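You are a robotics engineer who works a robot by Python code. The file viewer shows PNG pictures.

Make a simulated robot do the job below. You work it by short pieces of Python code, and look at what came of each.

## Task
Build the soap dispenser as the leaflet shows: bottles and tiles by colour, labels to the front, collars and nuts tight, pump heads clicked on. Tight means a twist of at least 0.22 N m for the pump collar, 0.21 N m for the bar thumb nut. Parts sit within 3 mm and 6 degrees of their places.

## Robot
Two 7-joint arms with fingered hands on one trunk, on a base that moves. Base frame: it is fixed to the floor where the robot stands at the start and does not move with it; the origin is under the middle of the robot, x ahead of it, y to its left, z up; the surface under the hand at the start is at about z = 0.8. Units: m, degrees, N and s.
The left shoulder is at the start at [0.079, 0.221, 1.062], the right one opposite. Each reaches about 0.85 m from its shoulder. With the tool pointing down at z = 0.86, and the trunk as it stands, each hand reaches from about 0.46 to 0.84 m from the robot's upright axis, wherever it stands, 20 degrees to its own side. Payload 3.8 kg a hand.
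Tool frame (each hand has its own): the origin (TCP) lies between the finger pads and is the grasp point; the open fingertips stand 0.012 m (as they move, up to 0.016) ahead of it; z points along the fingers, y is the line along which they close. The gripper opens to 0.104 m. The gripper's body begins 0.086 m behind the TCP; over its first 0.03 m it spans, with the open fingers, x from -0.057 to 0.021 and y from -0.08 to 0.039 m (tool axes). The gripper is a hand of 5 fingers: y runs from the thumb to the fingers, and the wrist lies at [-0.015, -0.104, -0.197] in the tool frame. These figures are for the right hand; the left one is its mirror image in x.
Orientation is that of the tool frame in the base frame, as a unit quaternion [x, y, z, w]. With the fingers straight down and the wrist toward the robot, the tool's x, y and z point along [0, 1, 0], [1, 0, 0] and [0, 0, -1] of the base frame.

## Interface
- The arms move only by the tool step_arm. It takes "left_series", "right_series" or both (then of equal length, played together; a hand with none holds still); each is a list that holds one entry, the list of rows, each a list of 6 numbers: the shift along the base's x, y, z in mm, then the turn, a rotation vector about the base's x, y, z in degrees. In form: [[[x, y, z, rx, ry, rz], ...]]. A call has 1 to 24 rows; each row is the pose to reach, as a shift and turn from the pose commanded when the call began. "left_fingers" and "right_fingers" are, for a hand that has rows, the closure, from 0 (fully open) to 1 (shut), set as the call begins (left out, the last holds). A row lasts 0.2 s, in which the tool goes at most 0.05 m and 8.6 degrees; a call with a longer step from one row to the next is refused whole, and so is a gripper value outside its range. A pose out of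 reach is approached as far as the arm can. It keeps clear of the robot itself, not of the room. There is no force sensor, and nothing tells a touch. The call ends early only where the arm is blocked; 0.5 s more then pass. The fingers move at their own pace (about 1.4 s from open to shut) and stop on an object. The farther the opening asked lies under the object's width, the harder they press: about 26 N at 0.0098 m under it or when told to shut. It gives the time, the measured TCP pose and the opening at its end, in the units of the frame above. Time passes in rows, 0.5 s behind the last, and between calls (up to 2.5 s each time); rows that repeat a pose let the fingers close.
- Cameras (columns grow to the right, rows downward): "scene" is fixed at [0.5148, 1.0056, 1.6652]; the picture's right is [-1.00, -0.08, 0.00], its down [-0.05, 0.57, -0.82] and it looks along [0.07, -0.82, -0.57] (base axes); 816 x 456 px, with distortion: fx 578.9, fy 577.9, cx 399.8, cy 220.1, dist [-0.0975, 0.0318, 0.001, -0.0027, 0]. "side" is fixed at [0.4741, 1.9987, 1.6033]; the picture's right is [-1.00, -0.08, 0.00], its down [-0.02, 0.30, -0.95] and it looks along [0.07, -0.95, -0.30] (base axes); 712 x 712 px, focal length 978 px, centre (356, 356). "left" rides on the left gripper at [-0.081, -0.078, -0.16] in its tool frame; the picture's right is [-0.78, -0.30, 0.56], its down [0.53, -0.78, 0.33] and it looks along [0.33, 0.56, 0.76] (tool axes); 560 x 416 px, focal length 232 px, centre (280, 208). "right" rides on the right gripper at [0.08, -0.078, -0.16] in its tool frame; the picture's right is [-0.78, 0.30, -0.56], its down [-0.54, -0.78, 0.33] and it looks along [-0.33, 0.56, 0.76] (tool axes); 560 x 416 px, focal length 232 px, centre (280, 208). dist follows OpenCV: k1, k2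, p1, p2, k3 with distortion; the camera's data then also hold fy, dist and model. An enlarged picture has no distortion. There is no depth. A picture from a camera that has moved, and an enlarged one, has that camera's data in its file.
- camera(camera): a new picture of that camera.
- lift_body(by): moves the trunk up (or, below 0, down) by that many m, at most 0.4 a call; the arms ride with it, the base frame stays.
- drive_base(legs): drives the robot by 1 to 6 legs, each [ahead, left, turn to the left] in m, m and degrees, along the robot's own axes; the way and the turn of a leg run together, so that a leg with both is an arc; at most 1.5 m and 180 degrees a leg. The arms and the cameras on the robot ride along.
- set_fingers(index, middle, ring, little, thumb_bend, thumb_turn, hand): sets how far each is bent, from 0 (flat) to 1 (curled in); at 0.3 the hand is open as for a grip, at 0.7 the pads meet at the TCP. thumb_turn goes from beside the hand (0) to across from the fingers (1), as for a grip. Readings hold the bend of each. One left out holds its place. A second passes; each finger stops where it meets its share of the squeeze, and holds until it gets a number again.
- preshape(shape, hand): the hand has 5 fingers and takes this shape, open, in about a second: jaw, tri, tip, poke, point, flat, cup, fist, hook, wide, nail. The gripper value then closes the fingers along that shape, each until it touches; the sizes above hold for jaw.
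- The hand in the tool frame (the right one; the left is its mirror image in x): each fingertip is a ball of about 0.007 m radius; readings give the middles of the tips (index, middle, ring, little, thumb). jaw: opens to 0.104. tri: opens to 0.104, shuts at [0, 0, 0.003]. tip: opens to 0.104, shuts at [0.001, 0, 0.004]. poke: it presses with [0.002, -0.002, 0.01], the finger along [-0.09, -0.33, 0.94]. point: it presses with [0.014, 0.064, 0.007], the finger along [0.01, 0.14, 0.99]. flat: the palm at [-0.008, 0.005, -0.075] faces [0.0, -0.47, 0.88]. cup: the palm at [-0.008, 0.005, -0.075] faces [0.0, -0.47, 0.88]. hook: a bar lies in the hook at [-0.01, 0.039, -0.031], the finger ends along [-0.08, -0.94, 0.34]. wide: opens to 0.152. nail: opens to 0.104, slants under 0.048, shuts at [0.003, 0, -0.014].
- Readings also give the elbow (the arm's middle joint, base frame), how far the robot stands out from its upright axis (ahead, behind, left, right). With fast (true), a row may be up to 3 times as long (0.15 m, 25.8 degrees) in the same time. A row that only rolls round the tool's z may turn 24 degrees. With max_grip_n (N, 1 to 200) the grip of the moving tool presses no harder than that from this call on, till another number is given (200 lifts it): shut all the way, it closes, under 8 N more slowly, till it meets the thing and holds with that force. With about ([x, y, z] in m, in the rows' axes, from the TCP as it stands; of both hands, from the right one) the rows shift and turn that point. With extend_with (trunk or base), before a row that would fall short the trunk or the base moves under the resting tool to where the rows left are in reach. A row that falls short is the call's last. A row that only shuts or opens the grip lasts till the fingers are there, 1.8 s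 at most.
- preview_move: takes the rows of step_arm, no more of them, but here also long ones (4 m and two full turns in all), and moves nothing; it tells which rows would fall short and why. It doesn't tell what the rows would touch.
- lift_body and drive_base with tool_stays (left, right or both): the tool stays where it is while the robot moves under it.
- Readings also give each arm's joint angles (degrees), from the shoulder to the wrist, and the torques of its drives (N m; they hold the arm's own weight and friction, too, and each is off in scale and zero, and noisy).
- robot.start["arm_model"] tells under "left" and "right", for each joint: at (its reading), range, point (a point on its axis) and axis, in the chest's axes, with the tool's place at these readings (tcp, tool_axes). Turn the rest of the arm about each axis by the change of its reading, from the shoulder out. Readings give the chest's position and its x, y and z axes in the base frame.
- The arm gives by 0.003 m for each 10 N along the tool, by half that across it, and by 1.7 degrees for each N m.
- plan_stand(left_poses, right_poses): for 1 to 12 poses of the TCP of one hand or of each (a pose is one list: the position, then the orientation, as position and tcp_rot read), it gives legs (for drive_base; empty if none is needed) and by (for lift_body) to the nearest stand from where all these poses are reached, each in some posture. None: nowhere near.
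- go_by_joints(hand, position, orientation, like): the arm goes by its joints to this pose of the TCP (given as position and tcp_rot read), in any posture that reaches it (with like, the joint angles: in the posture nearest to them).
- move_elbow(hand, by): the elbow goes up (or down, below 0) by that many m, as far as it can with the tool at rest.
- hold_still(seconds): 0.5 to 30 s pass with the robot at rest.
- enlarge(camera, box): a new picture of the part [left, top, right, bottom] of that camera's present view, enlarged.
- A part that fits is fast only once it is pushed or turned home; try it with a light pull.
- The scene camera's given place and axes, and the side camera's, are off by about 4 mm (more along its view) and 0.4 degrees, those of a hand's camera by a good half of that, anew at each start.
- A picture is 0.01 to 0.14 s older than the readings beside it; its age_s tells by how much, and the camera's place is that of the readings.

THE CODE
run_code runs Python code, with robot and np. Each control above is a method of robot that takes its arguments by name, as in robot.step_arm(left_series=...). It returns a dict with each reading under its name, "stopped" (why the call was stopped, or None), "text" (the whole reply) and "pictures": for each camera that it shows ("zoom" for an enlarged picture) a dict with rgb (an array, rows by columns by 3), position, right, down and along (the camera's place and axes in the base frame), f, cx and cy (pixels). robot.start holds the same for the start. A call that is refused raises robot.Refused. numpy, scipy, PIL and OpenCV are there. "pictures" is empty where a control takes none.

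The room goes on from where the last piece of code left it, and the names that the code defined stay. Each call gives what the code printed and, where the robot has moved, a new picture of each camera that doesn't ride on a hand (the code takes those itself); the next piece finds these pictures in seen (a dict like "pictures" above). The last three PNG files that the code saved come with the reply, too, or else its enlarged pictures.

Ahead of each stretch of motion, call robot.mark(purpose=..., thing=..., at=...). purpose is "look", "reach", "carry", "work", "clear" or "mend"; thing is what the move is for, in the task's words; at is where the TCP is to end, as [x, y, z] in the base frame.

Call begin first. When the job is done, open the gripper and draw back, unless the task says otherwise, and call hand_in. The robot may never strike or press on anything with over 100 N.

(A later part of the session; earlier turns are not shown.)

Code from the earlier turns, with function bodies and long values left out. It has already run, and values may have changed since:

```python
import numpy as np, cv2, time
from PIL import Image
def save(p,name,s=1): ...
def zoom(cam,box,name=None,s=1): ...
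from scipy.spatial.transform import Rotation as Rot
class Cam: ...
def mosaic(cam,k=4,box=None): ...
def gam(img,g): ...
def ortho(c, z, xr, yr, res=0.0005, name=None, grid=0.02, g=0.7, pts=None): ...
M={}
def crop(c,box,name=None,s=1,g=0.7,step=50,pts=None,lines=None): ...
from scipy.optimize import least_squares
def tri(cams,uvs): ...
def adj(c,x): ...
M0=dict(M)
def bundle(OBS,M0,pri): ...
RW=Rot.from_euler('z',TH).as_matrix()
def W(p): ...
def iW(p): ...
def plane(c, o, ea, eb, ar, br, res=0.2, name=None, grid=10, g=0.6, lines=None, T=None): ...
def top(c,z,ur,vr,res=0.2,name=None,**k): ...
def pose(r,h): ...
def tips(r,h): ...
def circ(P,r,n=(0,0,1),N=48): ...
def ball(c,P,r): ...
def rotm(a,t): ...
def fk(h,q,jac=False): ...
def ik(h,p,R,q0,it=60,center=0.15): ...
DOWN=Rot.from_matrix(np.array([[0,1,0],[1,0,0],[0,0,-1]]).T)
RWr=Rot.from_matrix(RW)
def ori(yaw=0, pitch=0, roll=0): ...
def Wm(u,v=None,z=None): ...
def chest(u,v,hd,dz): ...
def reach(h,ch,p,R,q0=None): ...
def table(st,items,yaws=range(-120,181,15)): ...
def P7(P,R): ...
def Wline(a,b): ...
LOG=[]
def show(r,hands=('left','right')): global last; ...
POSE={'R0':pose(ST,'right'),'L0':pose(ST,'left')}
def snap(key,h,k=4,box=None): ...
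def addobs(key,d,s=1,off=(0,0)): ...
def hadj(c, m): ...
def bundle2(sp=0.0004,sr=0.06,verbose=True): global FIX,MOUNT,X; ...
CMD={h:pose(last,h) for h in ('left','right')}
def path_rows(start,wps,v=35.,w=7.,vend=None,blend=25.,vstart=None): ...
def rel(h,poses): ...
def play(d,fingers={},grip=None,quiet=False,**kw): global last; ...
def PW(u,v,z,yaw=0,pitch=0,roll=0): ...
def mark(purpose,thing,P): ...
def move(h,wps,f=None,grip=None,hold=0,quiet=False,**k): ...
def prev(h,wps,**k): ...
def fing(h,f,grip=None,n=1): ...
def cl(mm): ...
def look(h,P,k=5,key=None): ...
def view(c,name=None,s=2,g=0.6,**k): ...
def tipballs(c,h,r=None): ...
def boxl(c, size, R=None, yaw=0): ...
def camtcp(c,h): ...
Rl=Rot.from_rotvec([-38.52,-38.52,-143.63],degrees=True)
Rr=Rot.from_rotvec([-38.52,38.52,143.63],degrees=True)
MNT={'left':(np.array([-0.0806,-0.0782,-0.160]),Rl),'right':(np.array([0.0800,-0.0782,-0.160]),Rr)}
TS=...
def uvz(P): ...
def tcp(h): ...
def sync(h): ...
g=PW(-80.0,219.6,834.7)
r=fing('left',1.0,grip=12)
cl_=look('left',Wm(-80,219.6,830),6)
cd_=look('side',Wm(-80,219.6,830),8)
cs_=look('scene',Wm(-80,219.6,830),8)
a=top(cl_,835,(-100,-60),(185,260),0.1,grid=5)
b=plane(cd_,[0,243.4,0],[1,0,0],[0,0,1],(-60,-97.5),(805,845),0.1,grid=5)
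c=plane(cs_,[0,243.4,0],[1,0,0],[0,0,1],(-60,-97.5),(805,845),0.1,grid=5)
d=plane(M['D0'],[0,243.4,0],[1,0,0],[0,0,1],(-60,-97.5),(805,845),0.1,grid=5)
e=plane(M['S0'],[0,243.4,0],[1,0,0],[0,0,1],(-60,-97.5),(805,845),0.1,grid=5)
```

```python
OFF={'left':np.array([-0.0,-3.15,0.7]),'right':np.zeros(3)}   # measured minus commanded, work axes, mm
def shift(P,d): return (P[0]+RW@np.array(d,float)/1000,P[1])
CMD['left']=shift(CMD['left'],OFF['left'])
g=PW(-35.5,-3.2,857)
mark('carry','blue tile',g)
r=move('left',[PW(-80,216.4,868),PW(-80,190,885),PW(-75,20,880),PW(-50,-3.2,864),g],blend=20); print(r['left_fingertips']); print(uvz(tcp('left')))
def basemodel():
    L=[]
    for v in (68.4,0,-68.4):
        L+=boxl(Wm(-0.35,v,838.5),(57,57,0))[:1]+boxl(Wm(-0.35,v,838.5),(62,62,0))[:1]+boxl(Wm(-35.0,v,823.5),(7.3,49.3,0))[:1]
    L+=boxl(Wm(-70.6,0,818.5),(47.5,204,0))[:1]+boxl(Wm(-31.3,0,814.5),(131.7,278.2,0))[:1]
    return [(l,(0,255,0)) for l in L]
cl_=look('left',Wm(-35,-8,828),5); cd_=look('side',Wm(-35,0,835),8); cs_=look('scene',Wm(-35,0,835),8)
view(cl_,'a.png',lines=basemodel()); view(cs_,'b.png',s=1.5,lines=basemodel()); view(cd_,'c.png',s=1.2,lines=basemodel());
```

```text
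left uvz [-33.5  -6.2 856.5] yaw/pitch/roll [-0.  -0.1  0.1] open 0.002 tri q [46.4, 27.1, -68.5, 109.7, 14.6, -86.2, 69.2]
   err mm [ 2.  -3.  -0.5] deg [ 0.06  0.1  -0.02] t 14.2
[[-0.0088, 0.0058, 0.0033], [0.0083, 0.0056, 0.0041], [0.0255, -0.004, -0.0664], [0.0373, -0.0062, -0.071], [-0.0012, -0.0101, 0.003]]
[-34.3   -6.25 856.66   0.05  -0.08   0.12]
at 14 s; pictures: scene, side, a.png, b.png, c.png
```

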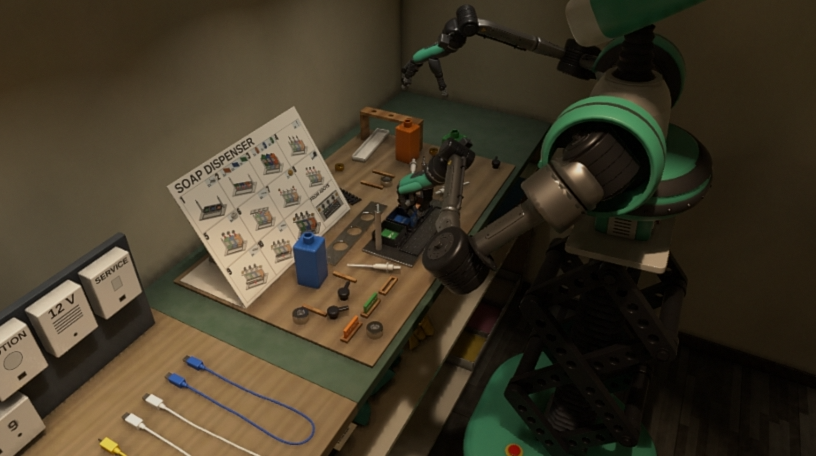

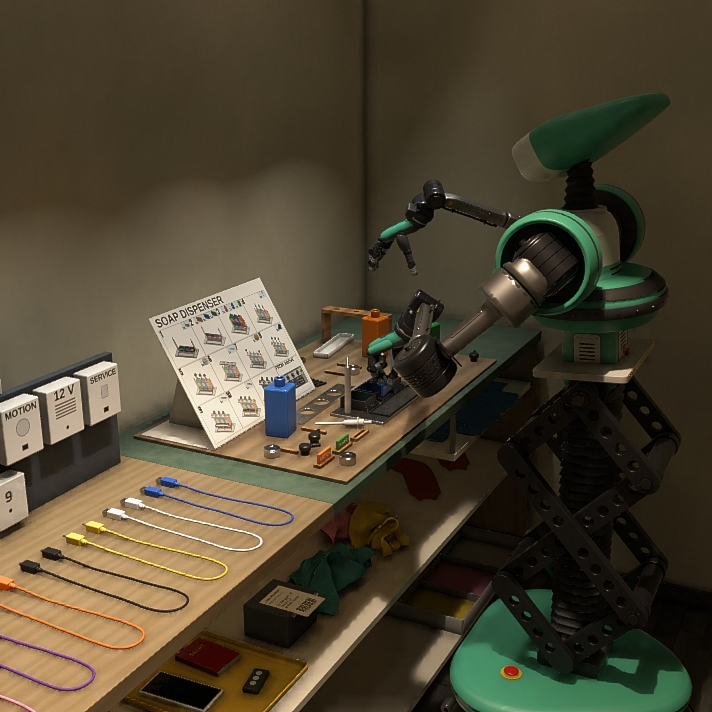

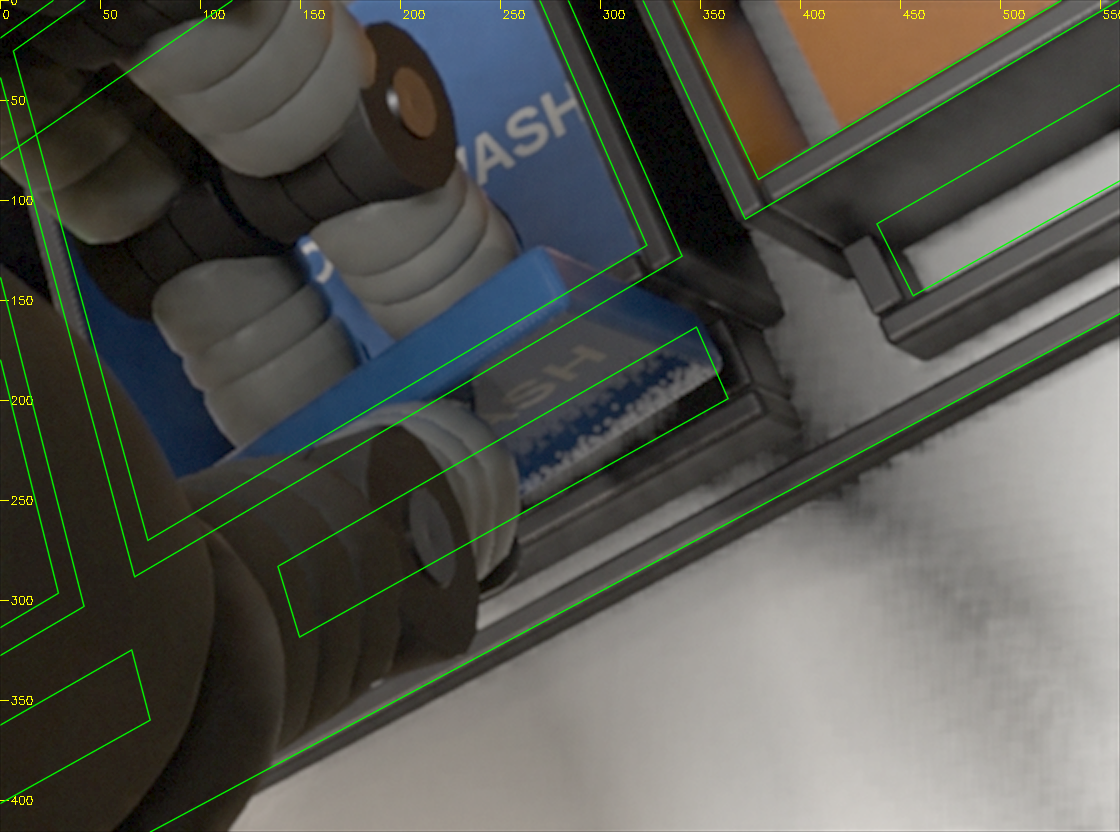

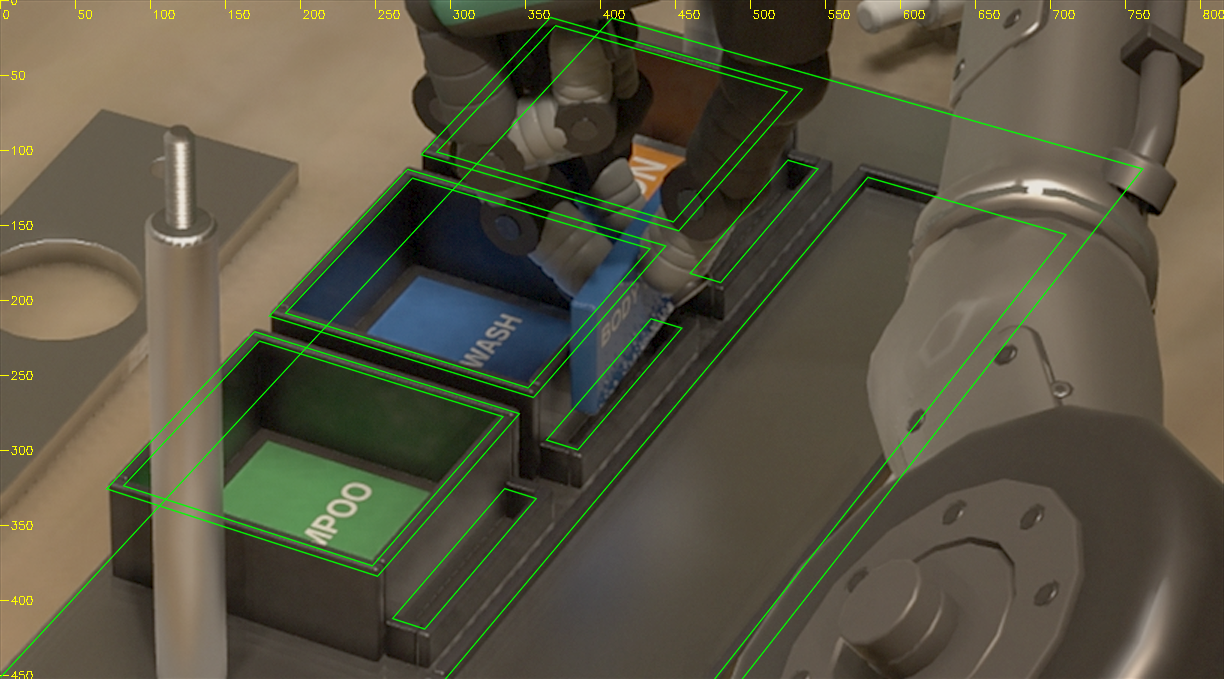

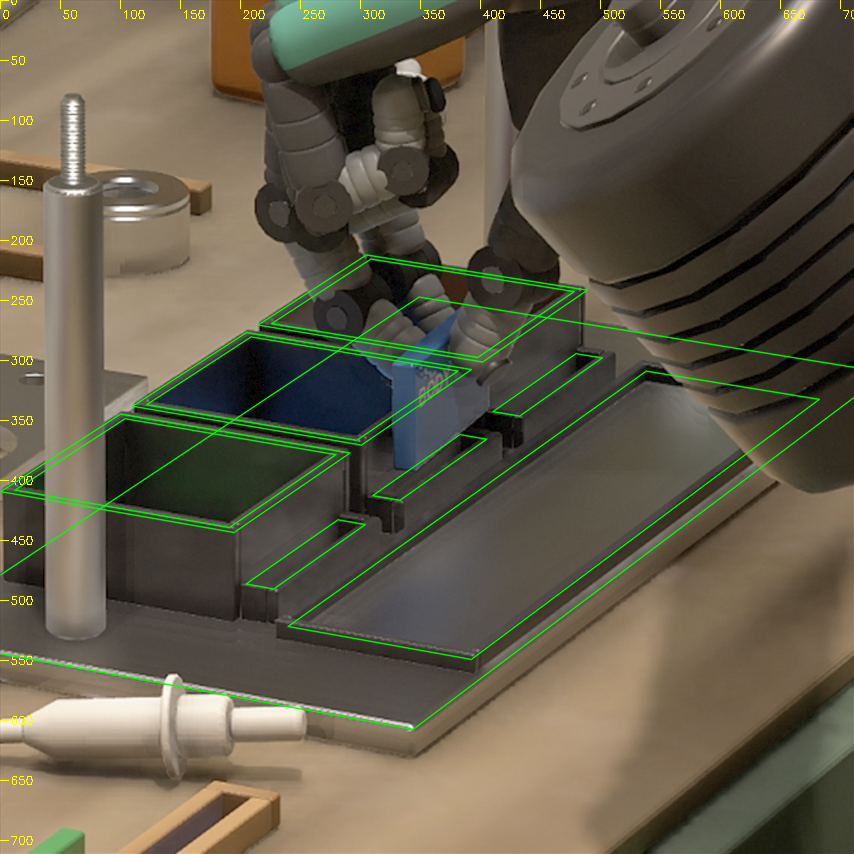

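```python
def tilecheck(vc,zb=828,name='a.png',vs=0):
    cl_=look('left',Wm(-35,vc-15,828),6); cs_=look('scene',Wm(-35,vc,835),10)
    a=top(cl_,zb,(-50,-20),(vc-40,vc+10),0.07,grid=5); b=top(cl_,823.5,(-50,-20),(vs-40,vs+10),0.07,grid=5)
    c=plane(cs_,[0,vc+23.8,0],[1,0,0],[0,0,1],(-20,-70),(815,862),0.07,grid=5,g=0.5); d=plane(cl_,[0,vc-23.8,0],[1,0,0],[0,0,1],(-20,-70),(815,862),0.07,grid=5)
    Image.fromarray(np.vstack([np.hstack([a,b]),np.hstack([c,d])])).save(name)
tilecheck(-3.05)
print(last['left_elbow'],iW(last['left_elbow']))
```

```text
[0.4792, 0.2163, 1.0217] [-0.2686  0.3093  1.0217]
at 14 s; pictures: a.png
```

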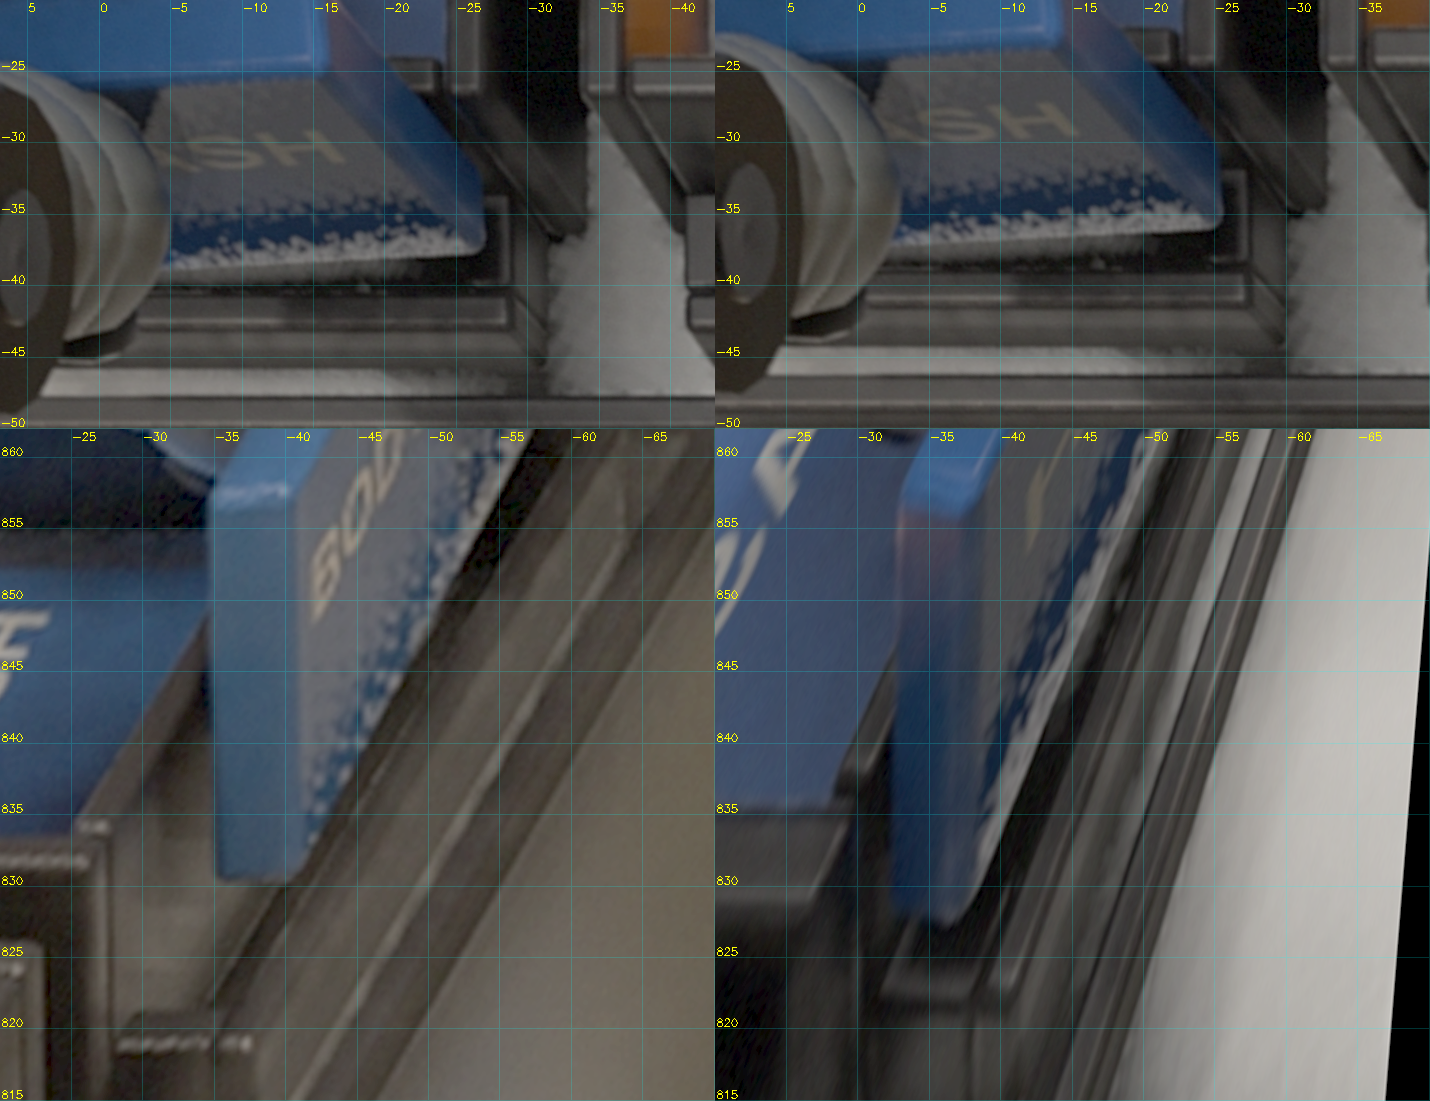

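```python
def fitpose(obs,x0,sd=(5,5,3,5,5,5),lines=()):
    """x=(u,v,z,yaw,pitch,roll); obs: (campos, work point on the ray, object point)"""
    def T(x): return np.array(x[:3]),Rot.from_euler('ZXY',[x[3],x[5],-x[4]],degrees=True)
    def res(x):
        t,R=T(x); r=[]
        for c,Q,o in obs:
            C=iW(c.pos)*1000; d=np.array(Q)-C; d/=np.linalg.norm(d); e=t+R.apply(o)-C; r+=list((e-d*(e@d))/0.3)
        for c,Q,o,dr in lines:
            C=iW(c.pos)*1000; d=np.array(Q)-C; n=np.cross(d,R.apply(dr)); n/=np.linalg.norm(n); r.append((t+R.apply(o)-C)@n/0.2)
        return np.r_[r,(x-np.array(x0))/np.array(sd)]
    s=least_squares(res,np.array(x0,float)); print('pose',np.round(s.x,2),'cost',round(s.cost,1),'sd',np.round(np.sqrt(np.diag(np.linalg.inv(s.jac.T@s.jac))),2)); return s.x
a,b,hh=2.9,23.7,28.0
x=fitpose([(cs_,(-34.4,20.75,857.6),(a,b,hh)),(cs_,(-40.4,20.75,857.6),(-a,b,hh)),(cs_,(-35,20.75,830.4),(a,b,0)),(cs_,(-40.9,20.75,830.4),(-a,b,0)),
 (cl_,(-32.8,-26.85,856.3),(a,-b,hh)),(cl_,(-38.6,-26.85,856.3),(-a,-b,hh)),(cl_,(-32.2,-26.85,827.8),(a,-b,0)),(cl_,(-37.8,-26.85,827.3),(-a,-b,0))],(-36,-3,828,0,0,0),
 lines=[(cl_,(-38.9,-5,828),(-a,0,0),(0,1,0)),(cl_,(-37.8,-25,828),(-a,0,0),(0,1,0))])
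```

```text
pose [-36.53  -4.1  829.62   1.41   0.46  -0.94] cost 4.8 sd [0.13 0.27 0.21 0.34 0.41 0.5 ]
at 14 s; pictures: none, as the robot has not moved
```

```python
def nudge(h,d=(0,0,0),yaw=0,about=None,pitch=0,roll=0,P=None):
    p,R=P or CMD[h]; dR=RWr*Rot.from_euler('ZXY',[yaw,roll,-pitch],degrees=True)*RWr.inv(); a=p if about is None else about
    return (a+dR.apply(p-a)+RW@np.array(d,float)/1000,dR*R)
P0=tcp('left')
g=nudge('left',(1.2,3.65,-3.6),-1.6); r=move('left',[g],v=10); P1=tcp('left'); print(uvz(P1),uvz(P1)-uvz(P0))
tilecheck(-0.4,826)
```

```text
left uvz [-34.1  -3.2 853.6] yaw/pitch/roll [-1.8  0.  -0.2] open 0.002 tri q [46.1, 28.5, -68.4, 110.0, 15.3, -83.9, 67.7]
   err mm [ 0.2 -3.6  0.2] deg [-0.16 -0.03 -0.17] t 15.0
[-33.89  -1.06 854.23  -1.71  -0.02   0.04] [ 0.41  5.19 -2.43 -1.76  0.06 -0.08]
at 15 s; pictures: scene, side, a.png
```

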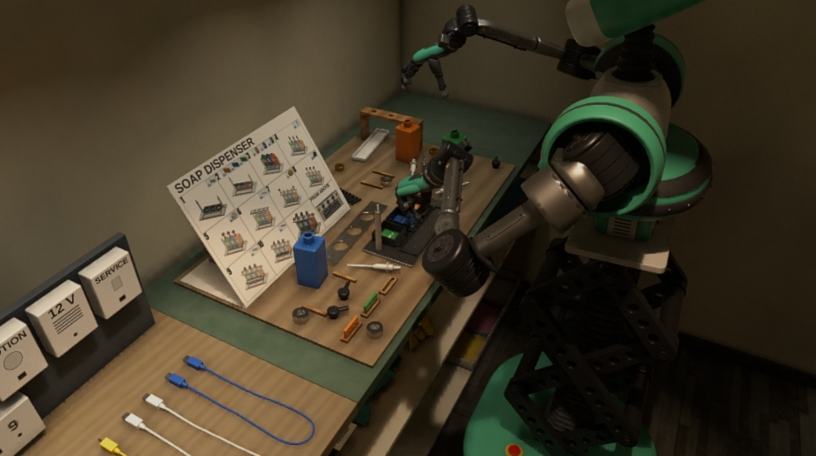

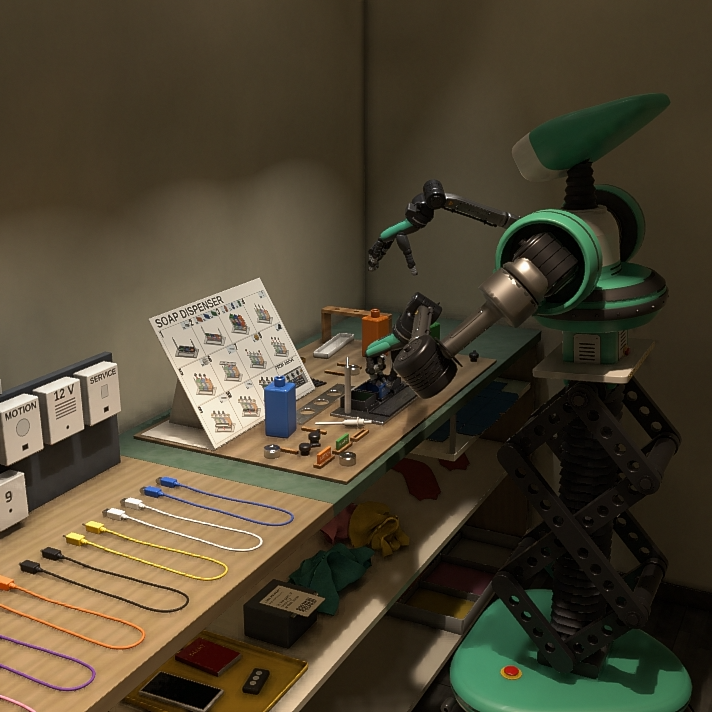

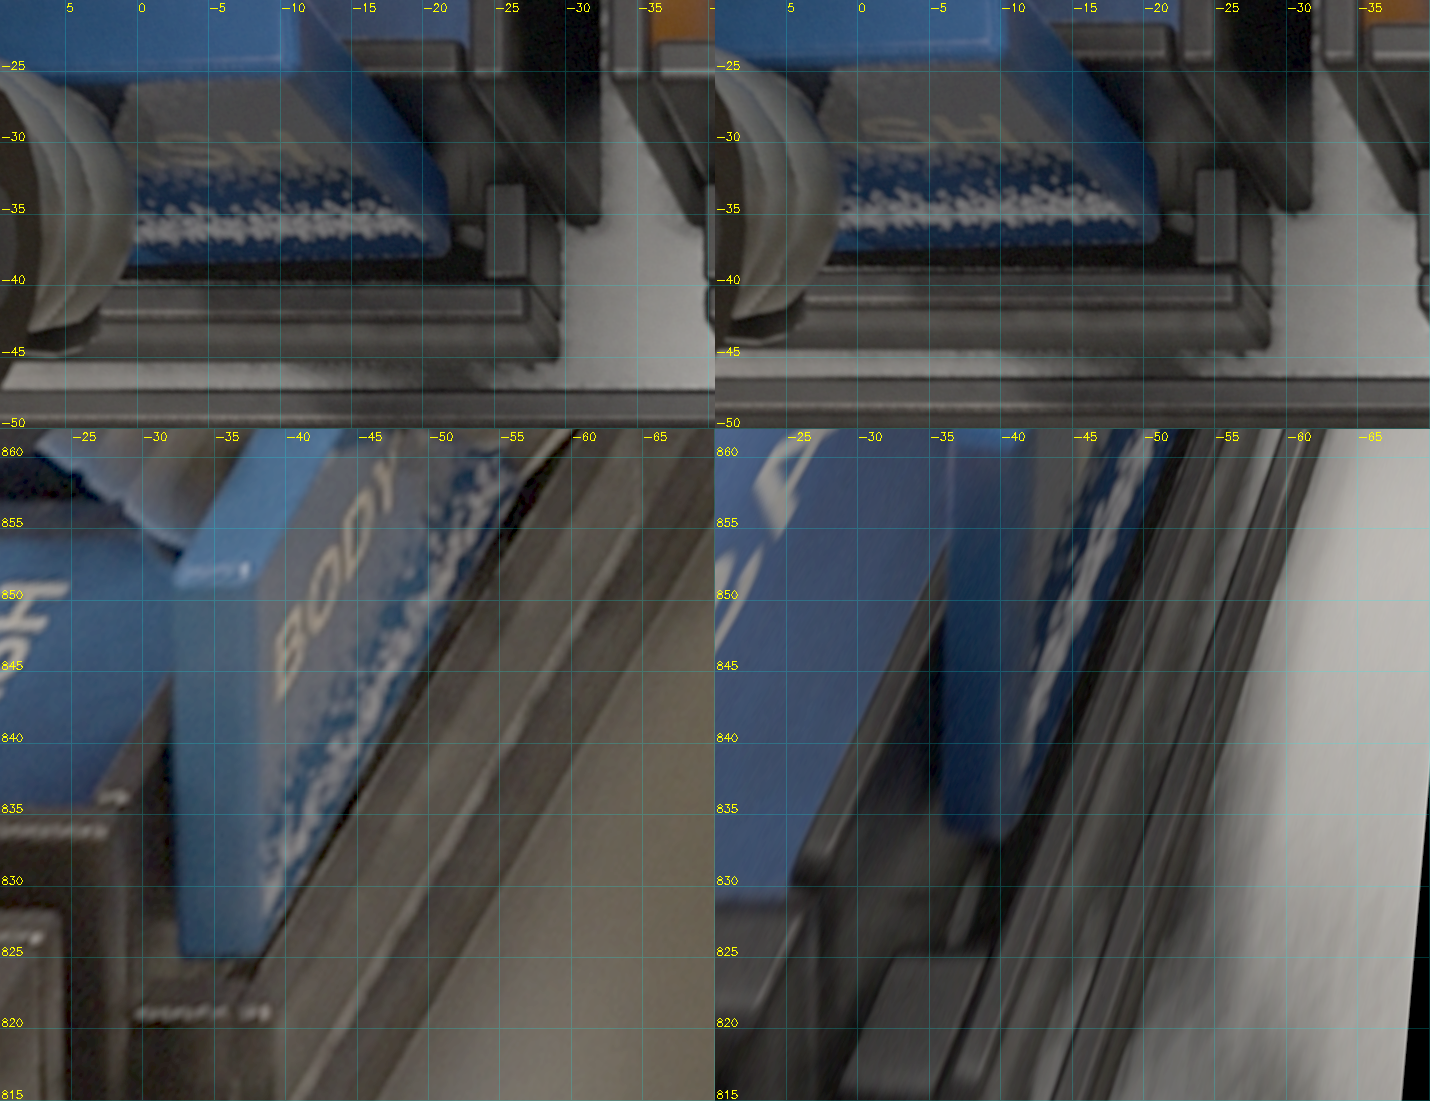

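```python
g1=nudge('left',(0.5,-1.0,-1.0),-1.2); g2=nudge('left',(0,0,-3.8),P=g1)
r=play({'left':[g1,g1,nudge('left',(0,0,-2),P=g1),g2]}); print(uvz(tcp('left')),r['left_fingertips'])
tilecheck(0,821.5,'a.png')
```

```text
left uvz [-32.3  -2.8 853.2] yaw/pitch/roll [-2.9  0.2 -0.1] open 0.002 tri q [46.1, 28.7, -68.5, 109.8, 15.4, -82.9, 66.8]
   err mm [ 1.5 -2.3  4.6] deg [-0.13 -0.19 -0.05] t 16.2
[-33.24  -1.99 851.73  -2.78   0.15   0.01] [[-0.0082, 0.0063, 0.0041], [0.0092, 0.0049, 0.004], [0.0255, -0.004, -0.0664], [0.0373, -0.0062, -0.071], [-0.0012, -0.0101, 0.003]]
at 16 s; pictures: scene, side, a.png
```

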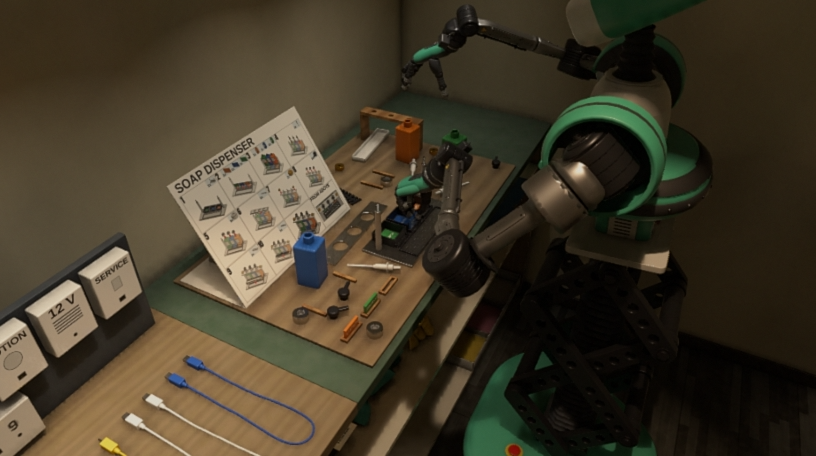

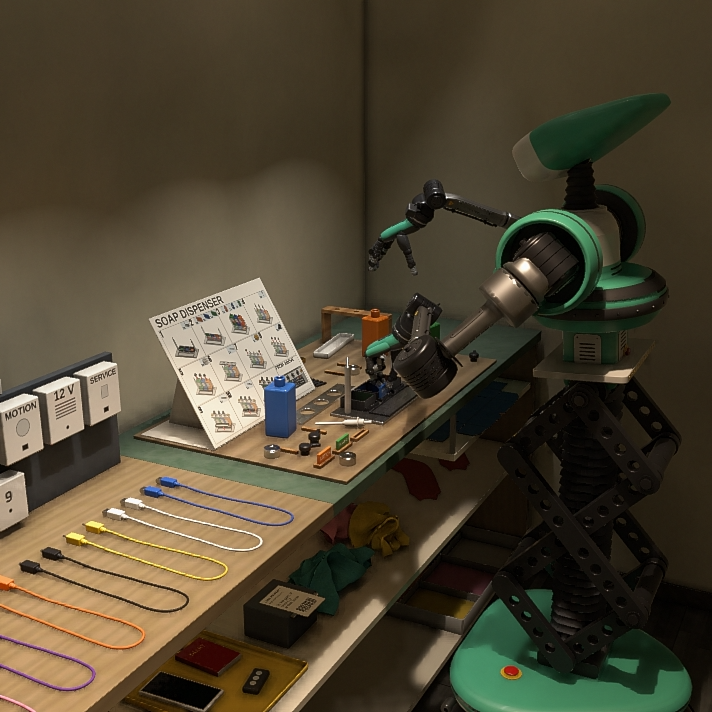

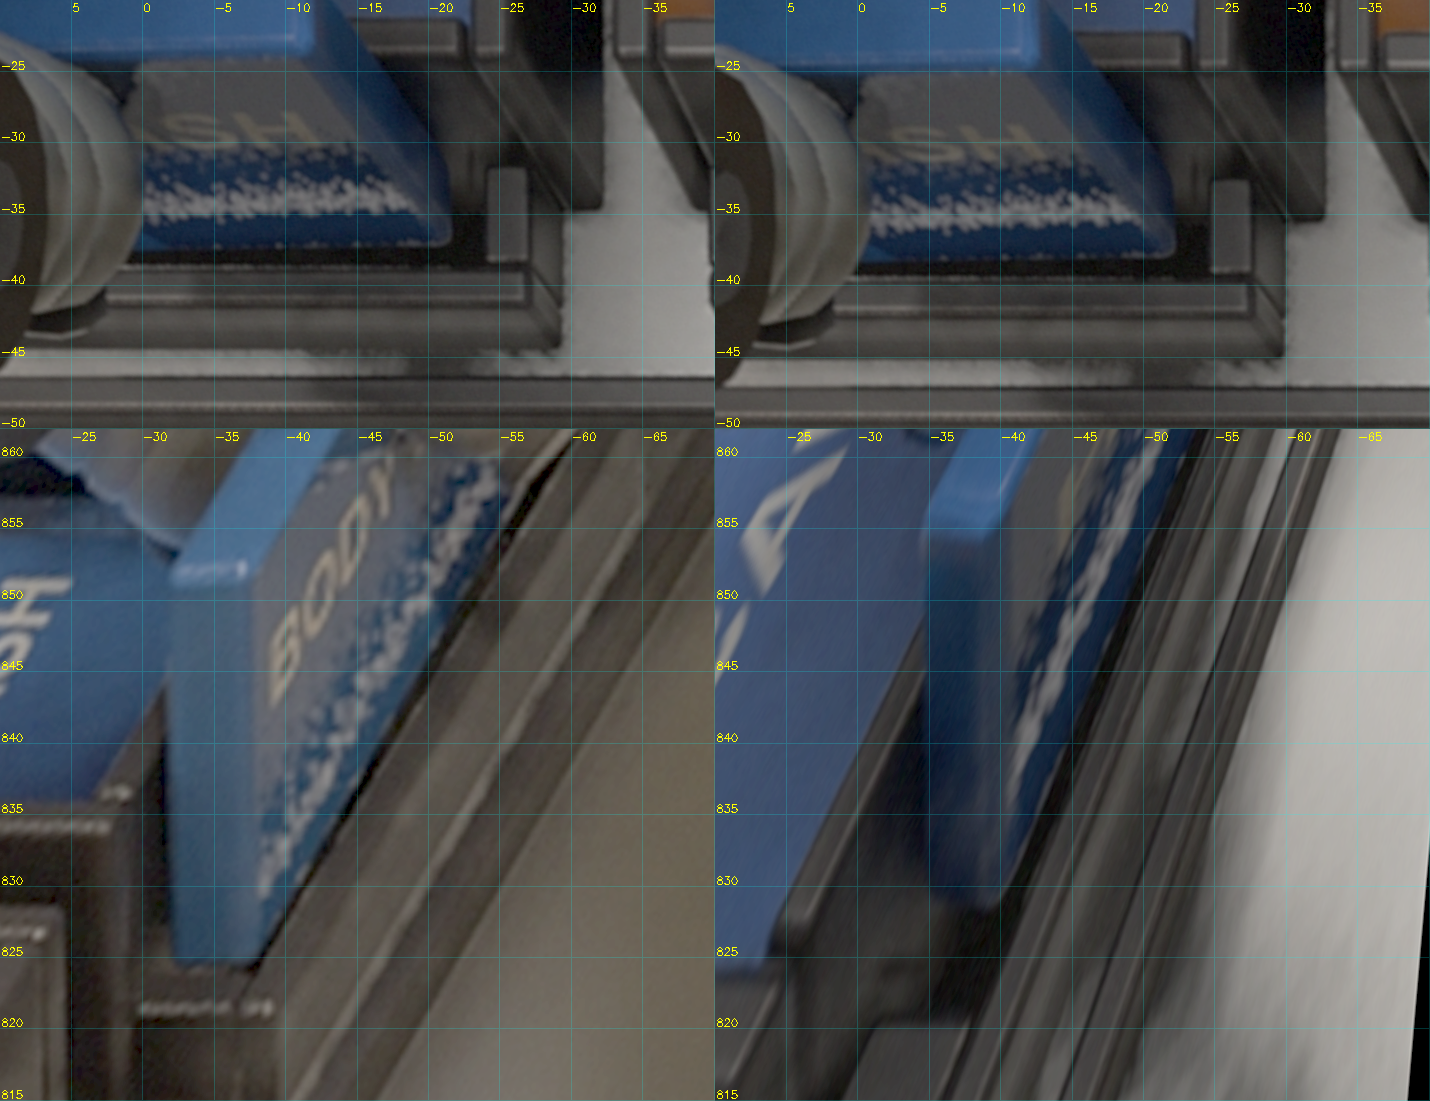

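```python
cd_=look('side',Wm(-35,10,833),14); cs_=look('scene',Wm(-35,10,833),14); cl_=look('left',Wm(-32,-12,835),7)
view(cs_,'a.png',s=1.5,g=0.45); view(cd_,'b.png',s=1.2,g=0.45); view(cl_,'c.png',s=2,g=0.5)
for r in LOG[-4:]: print(r['left_joint torques'],r['left_joint angles'])
```

```text
[8.76, 5.45, 9.29, 4.65, -0.36, 0.23, -0.01] [30.7, 71.6, -58.0, 127.1, 23.5, -58.6, 66.9]
[13.77, 0.66, 9.64, 6.29, -0.65, 0.32, -0.01] [46.4, 27.1, -68.5, 109.7, 14.6, -86.2, 69.2]
[14.67, 0.76, 9.54, 5.88, -0.54, 0.32, -0.08] [46.1, 28.5, -68.4, 110.0, 15.3, -83.9, 67.7]
[11.5, 0.76, 6.69, 3.49, -0.26, 0.22, -0.04] [46.1, 28.7, -68.5, 109.8, 15.4, -82.9, 66.8]
at 16 s; pictures: a.png, b.png, c.png
```

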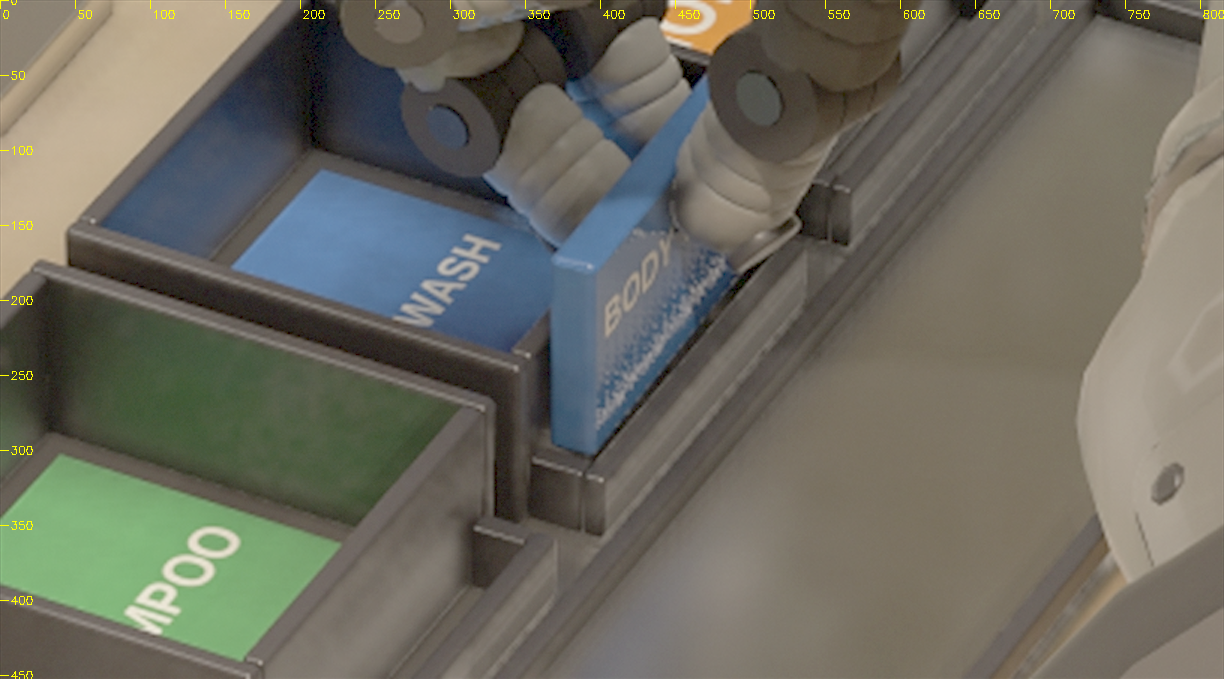

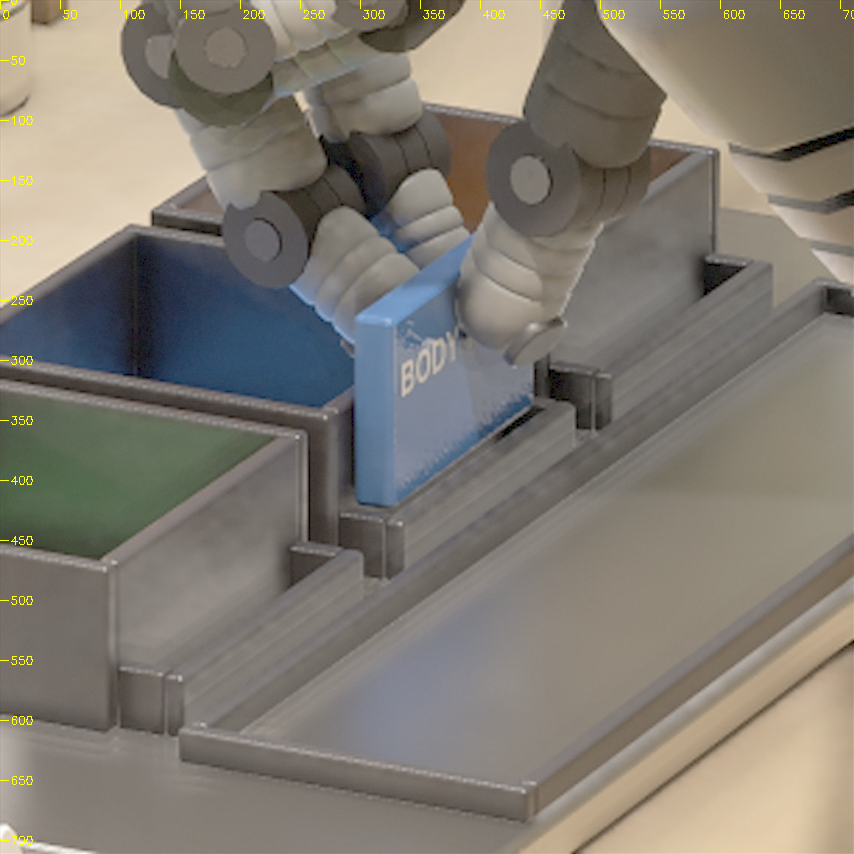

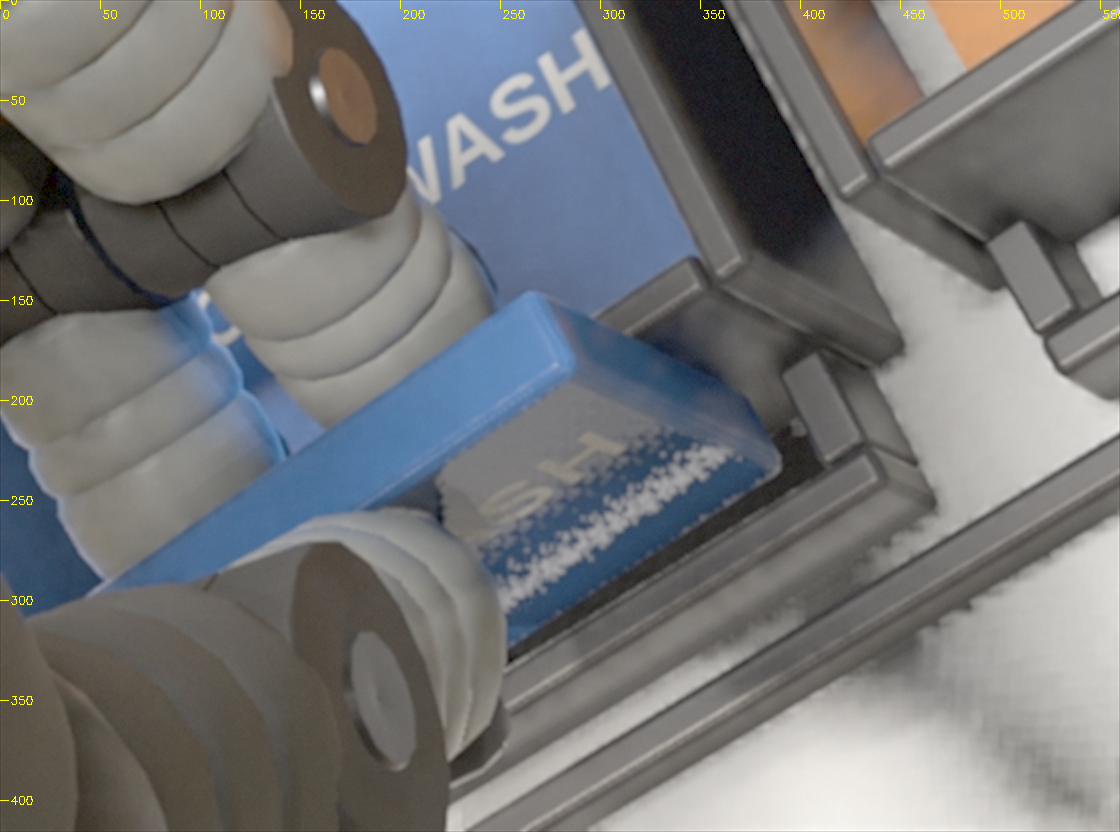

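```python
g1=nudge('left',(0,-1.0,2.6)); r=play({'left':[g1]}); print(uvz(tcp('left')),r['left_joint torques'])
tilecheck(0,824.3,'a.png')
```

```text
left uvz [-32.6  -2.9 853.4] yaw/pitch/roll [-2.9  0.2  0. ] open 0.0022 tri q [46.1, 28.7, -68.5, 109.9, 15.4, -83.1, 66.8]
   err mm [ 1.2 -1.3  2.2] deg [ 0.03 -0.16 -0.05] t 16.7
[-33.55  -2.05 851.92  -2.76   0.09   0.07] [12.39, 0.58, 8.07, 5.37, -0.27, 0.24, 0.01]
at 17 s; pictures: scene, side, a.png
```

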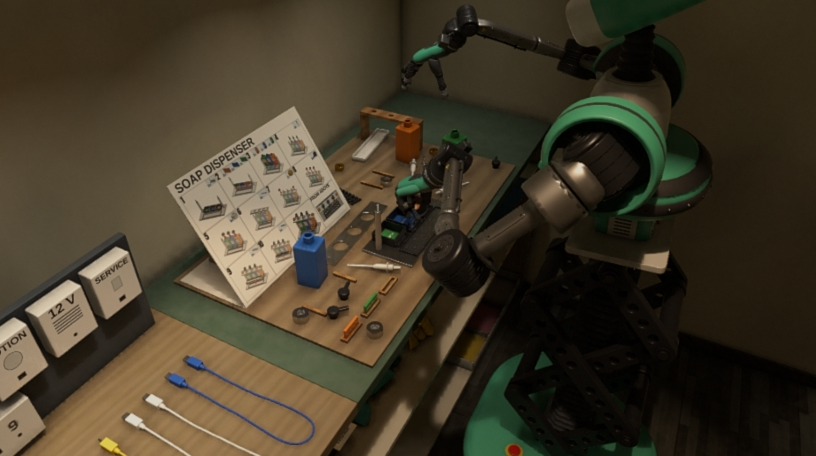

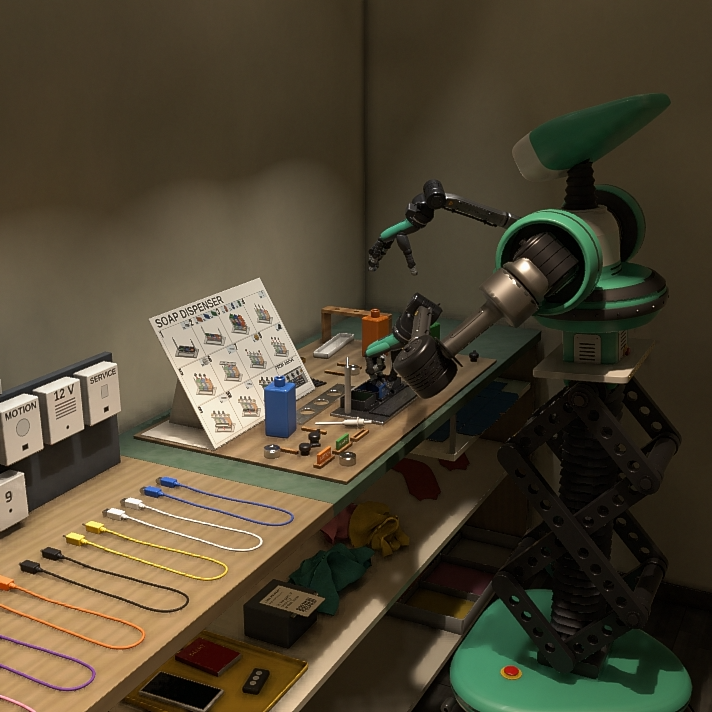

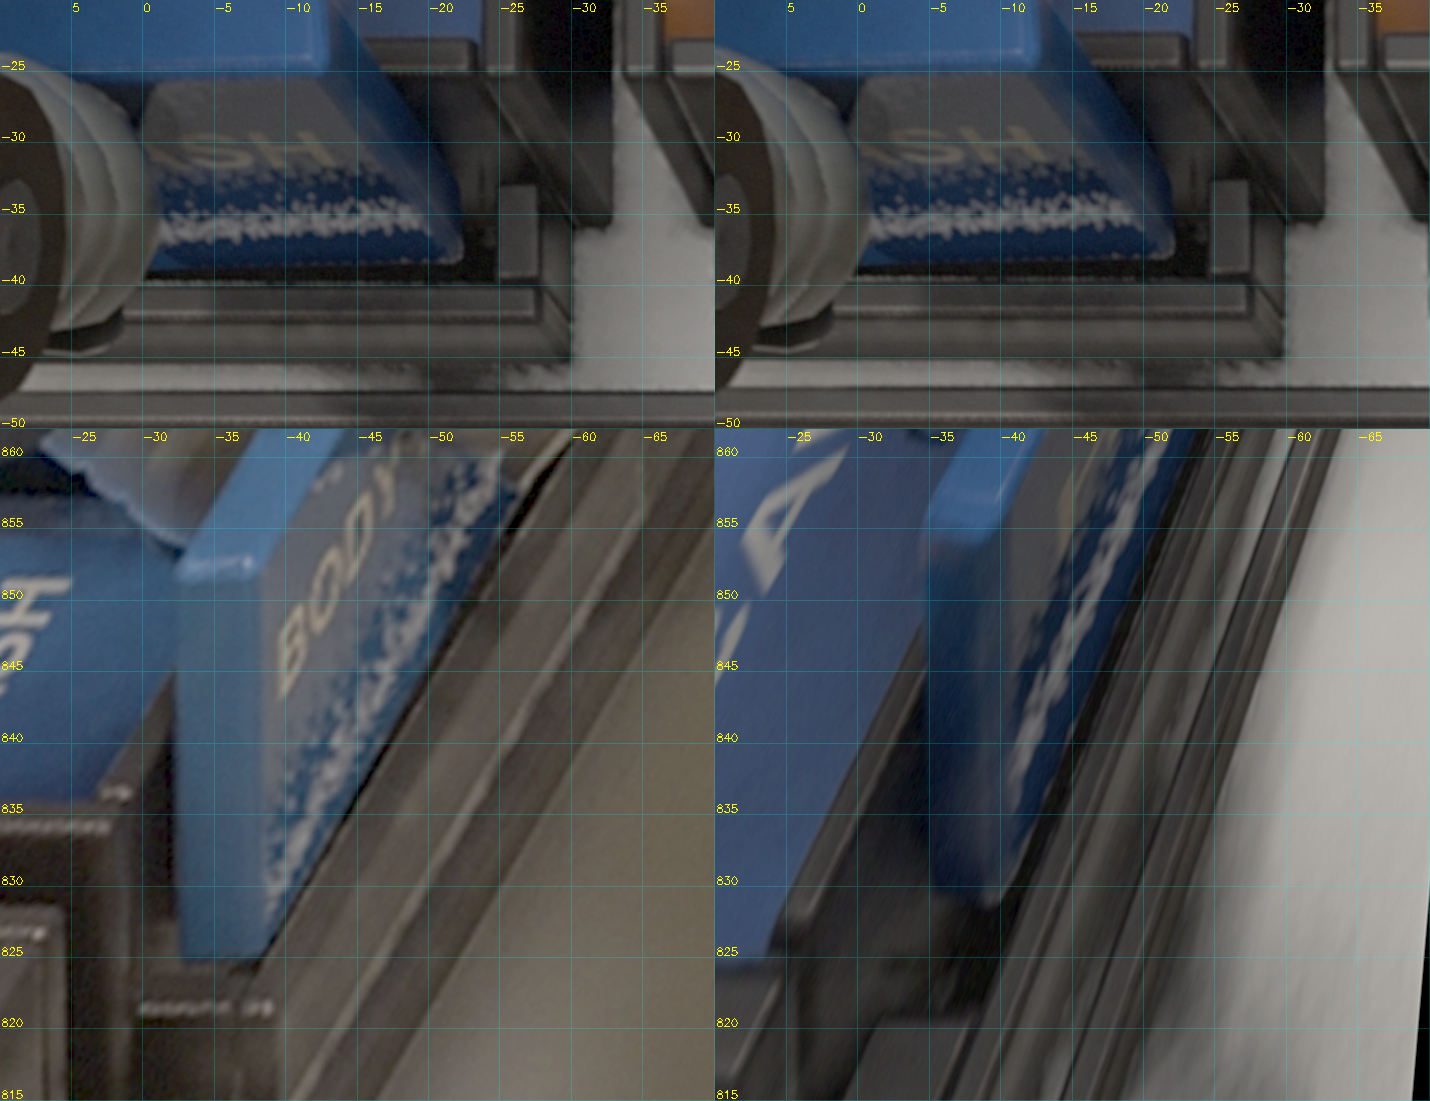

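```python
g1=nudge('left',(0,0.7,1.8)); r=play({'left':[g1]}); print(uvz(tcp('left')),r['left_joint torques'])
tilecheck(0,824.5,'a.png')
```

```text
left uvz [-33.3  -2.8 853.5] yaw/pitch/roll [-2.9 -0.   0.2] open 0.0019 tri q [46.1, 28.7, -68.5, 110.0, 15.5, -83.2, 66.9]
   err mm [ 0.5 -2.   0.5] deg [ 0.16  0.03 -0.05] t 17.1
[-32.67  -3.08 851.86  -2.68   0.02   0.03] [13.33, 0.93, 9.42, 5.63, -0.44, 0.38, -0.07]
at 17 s; pictures: scene, side, a.png
```

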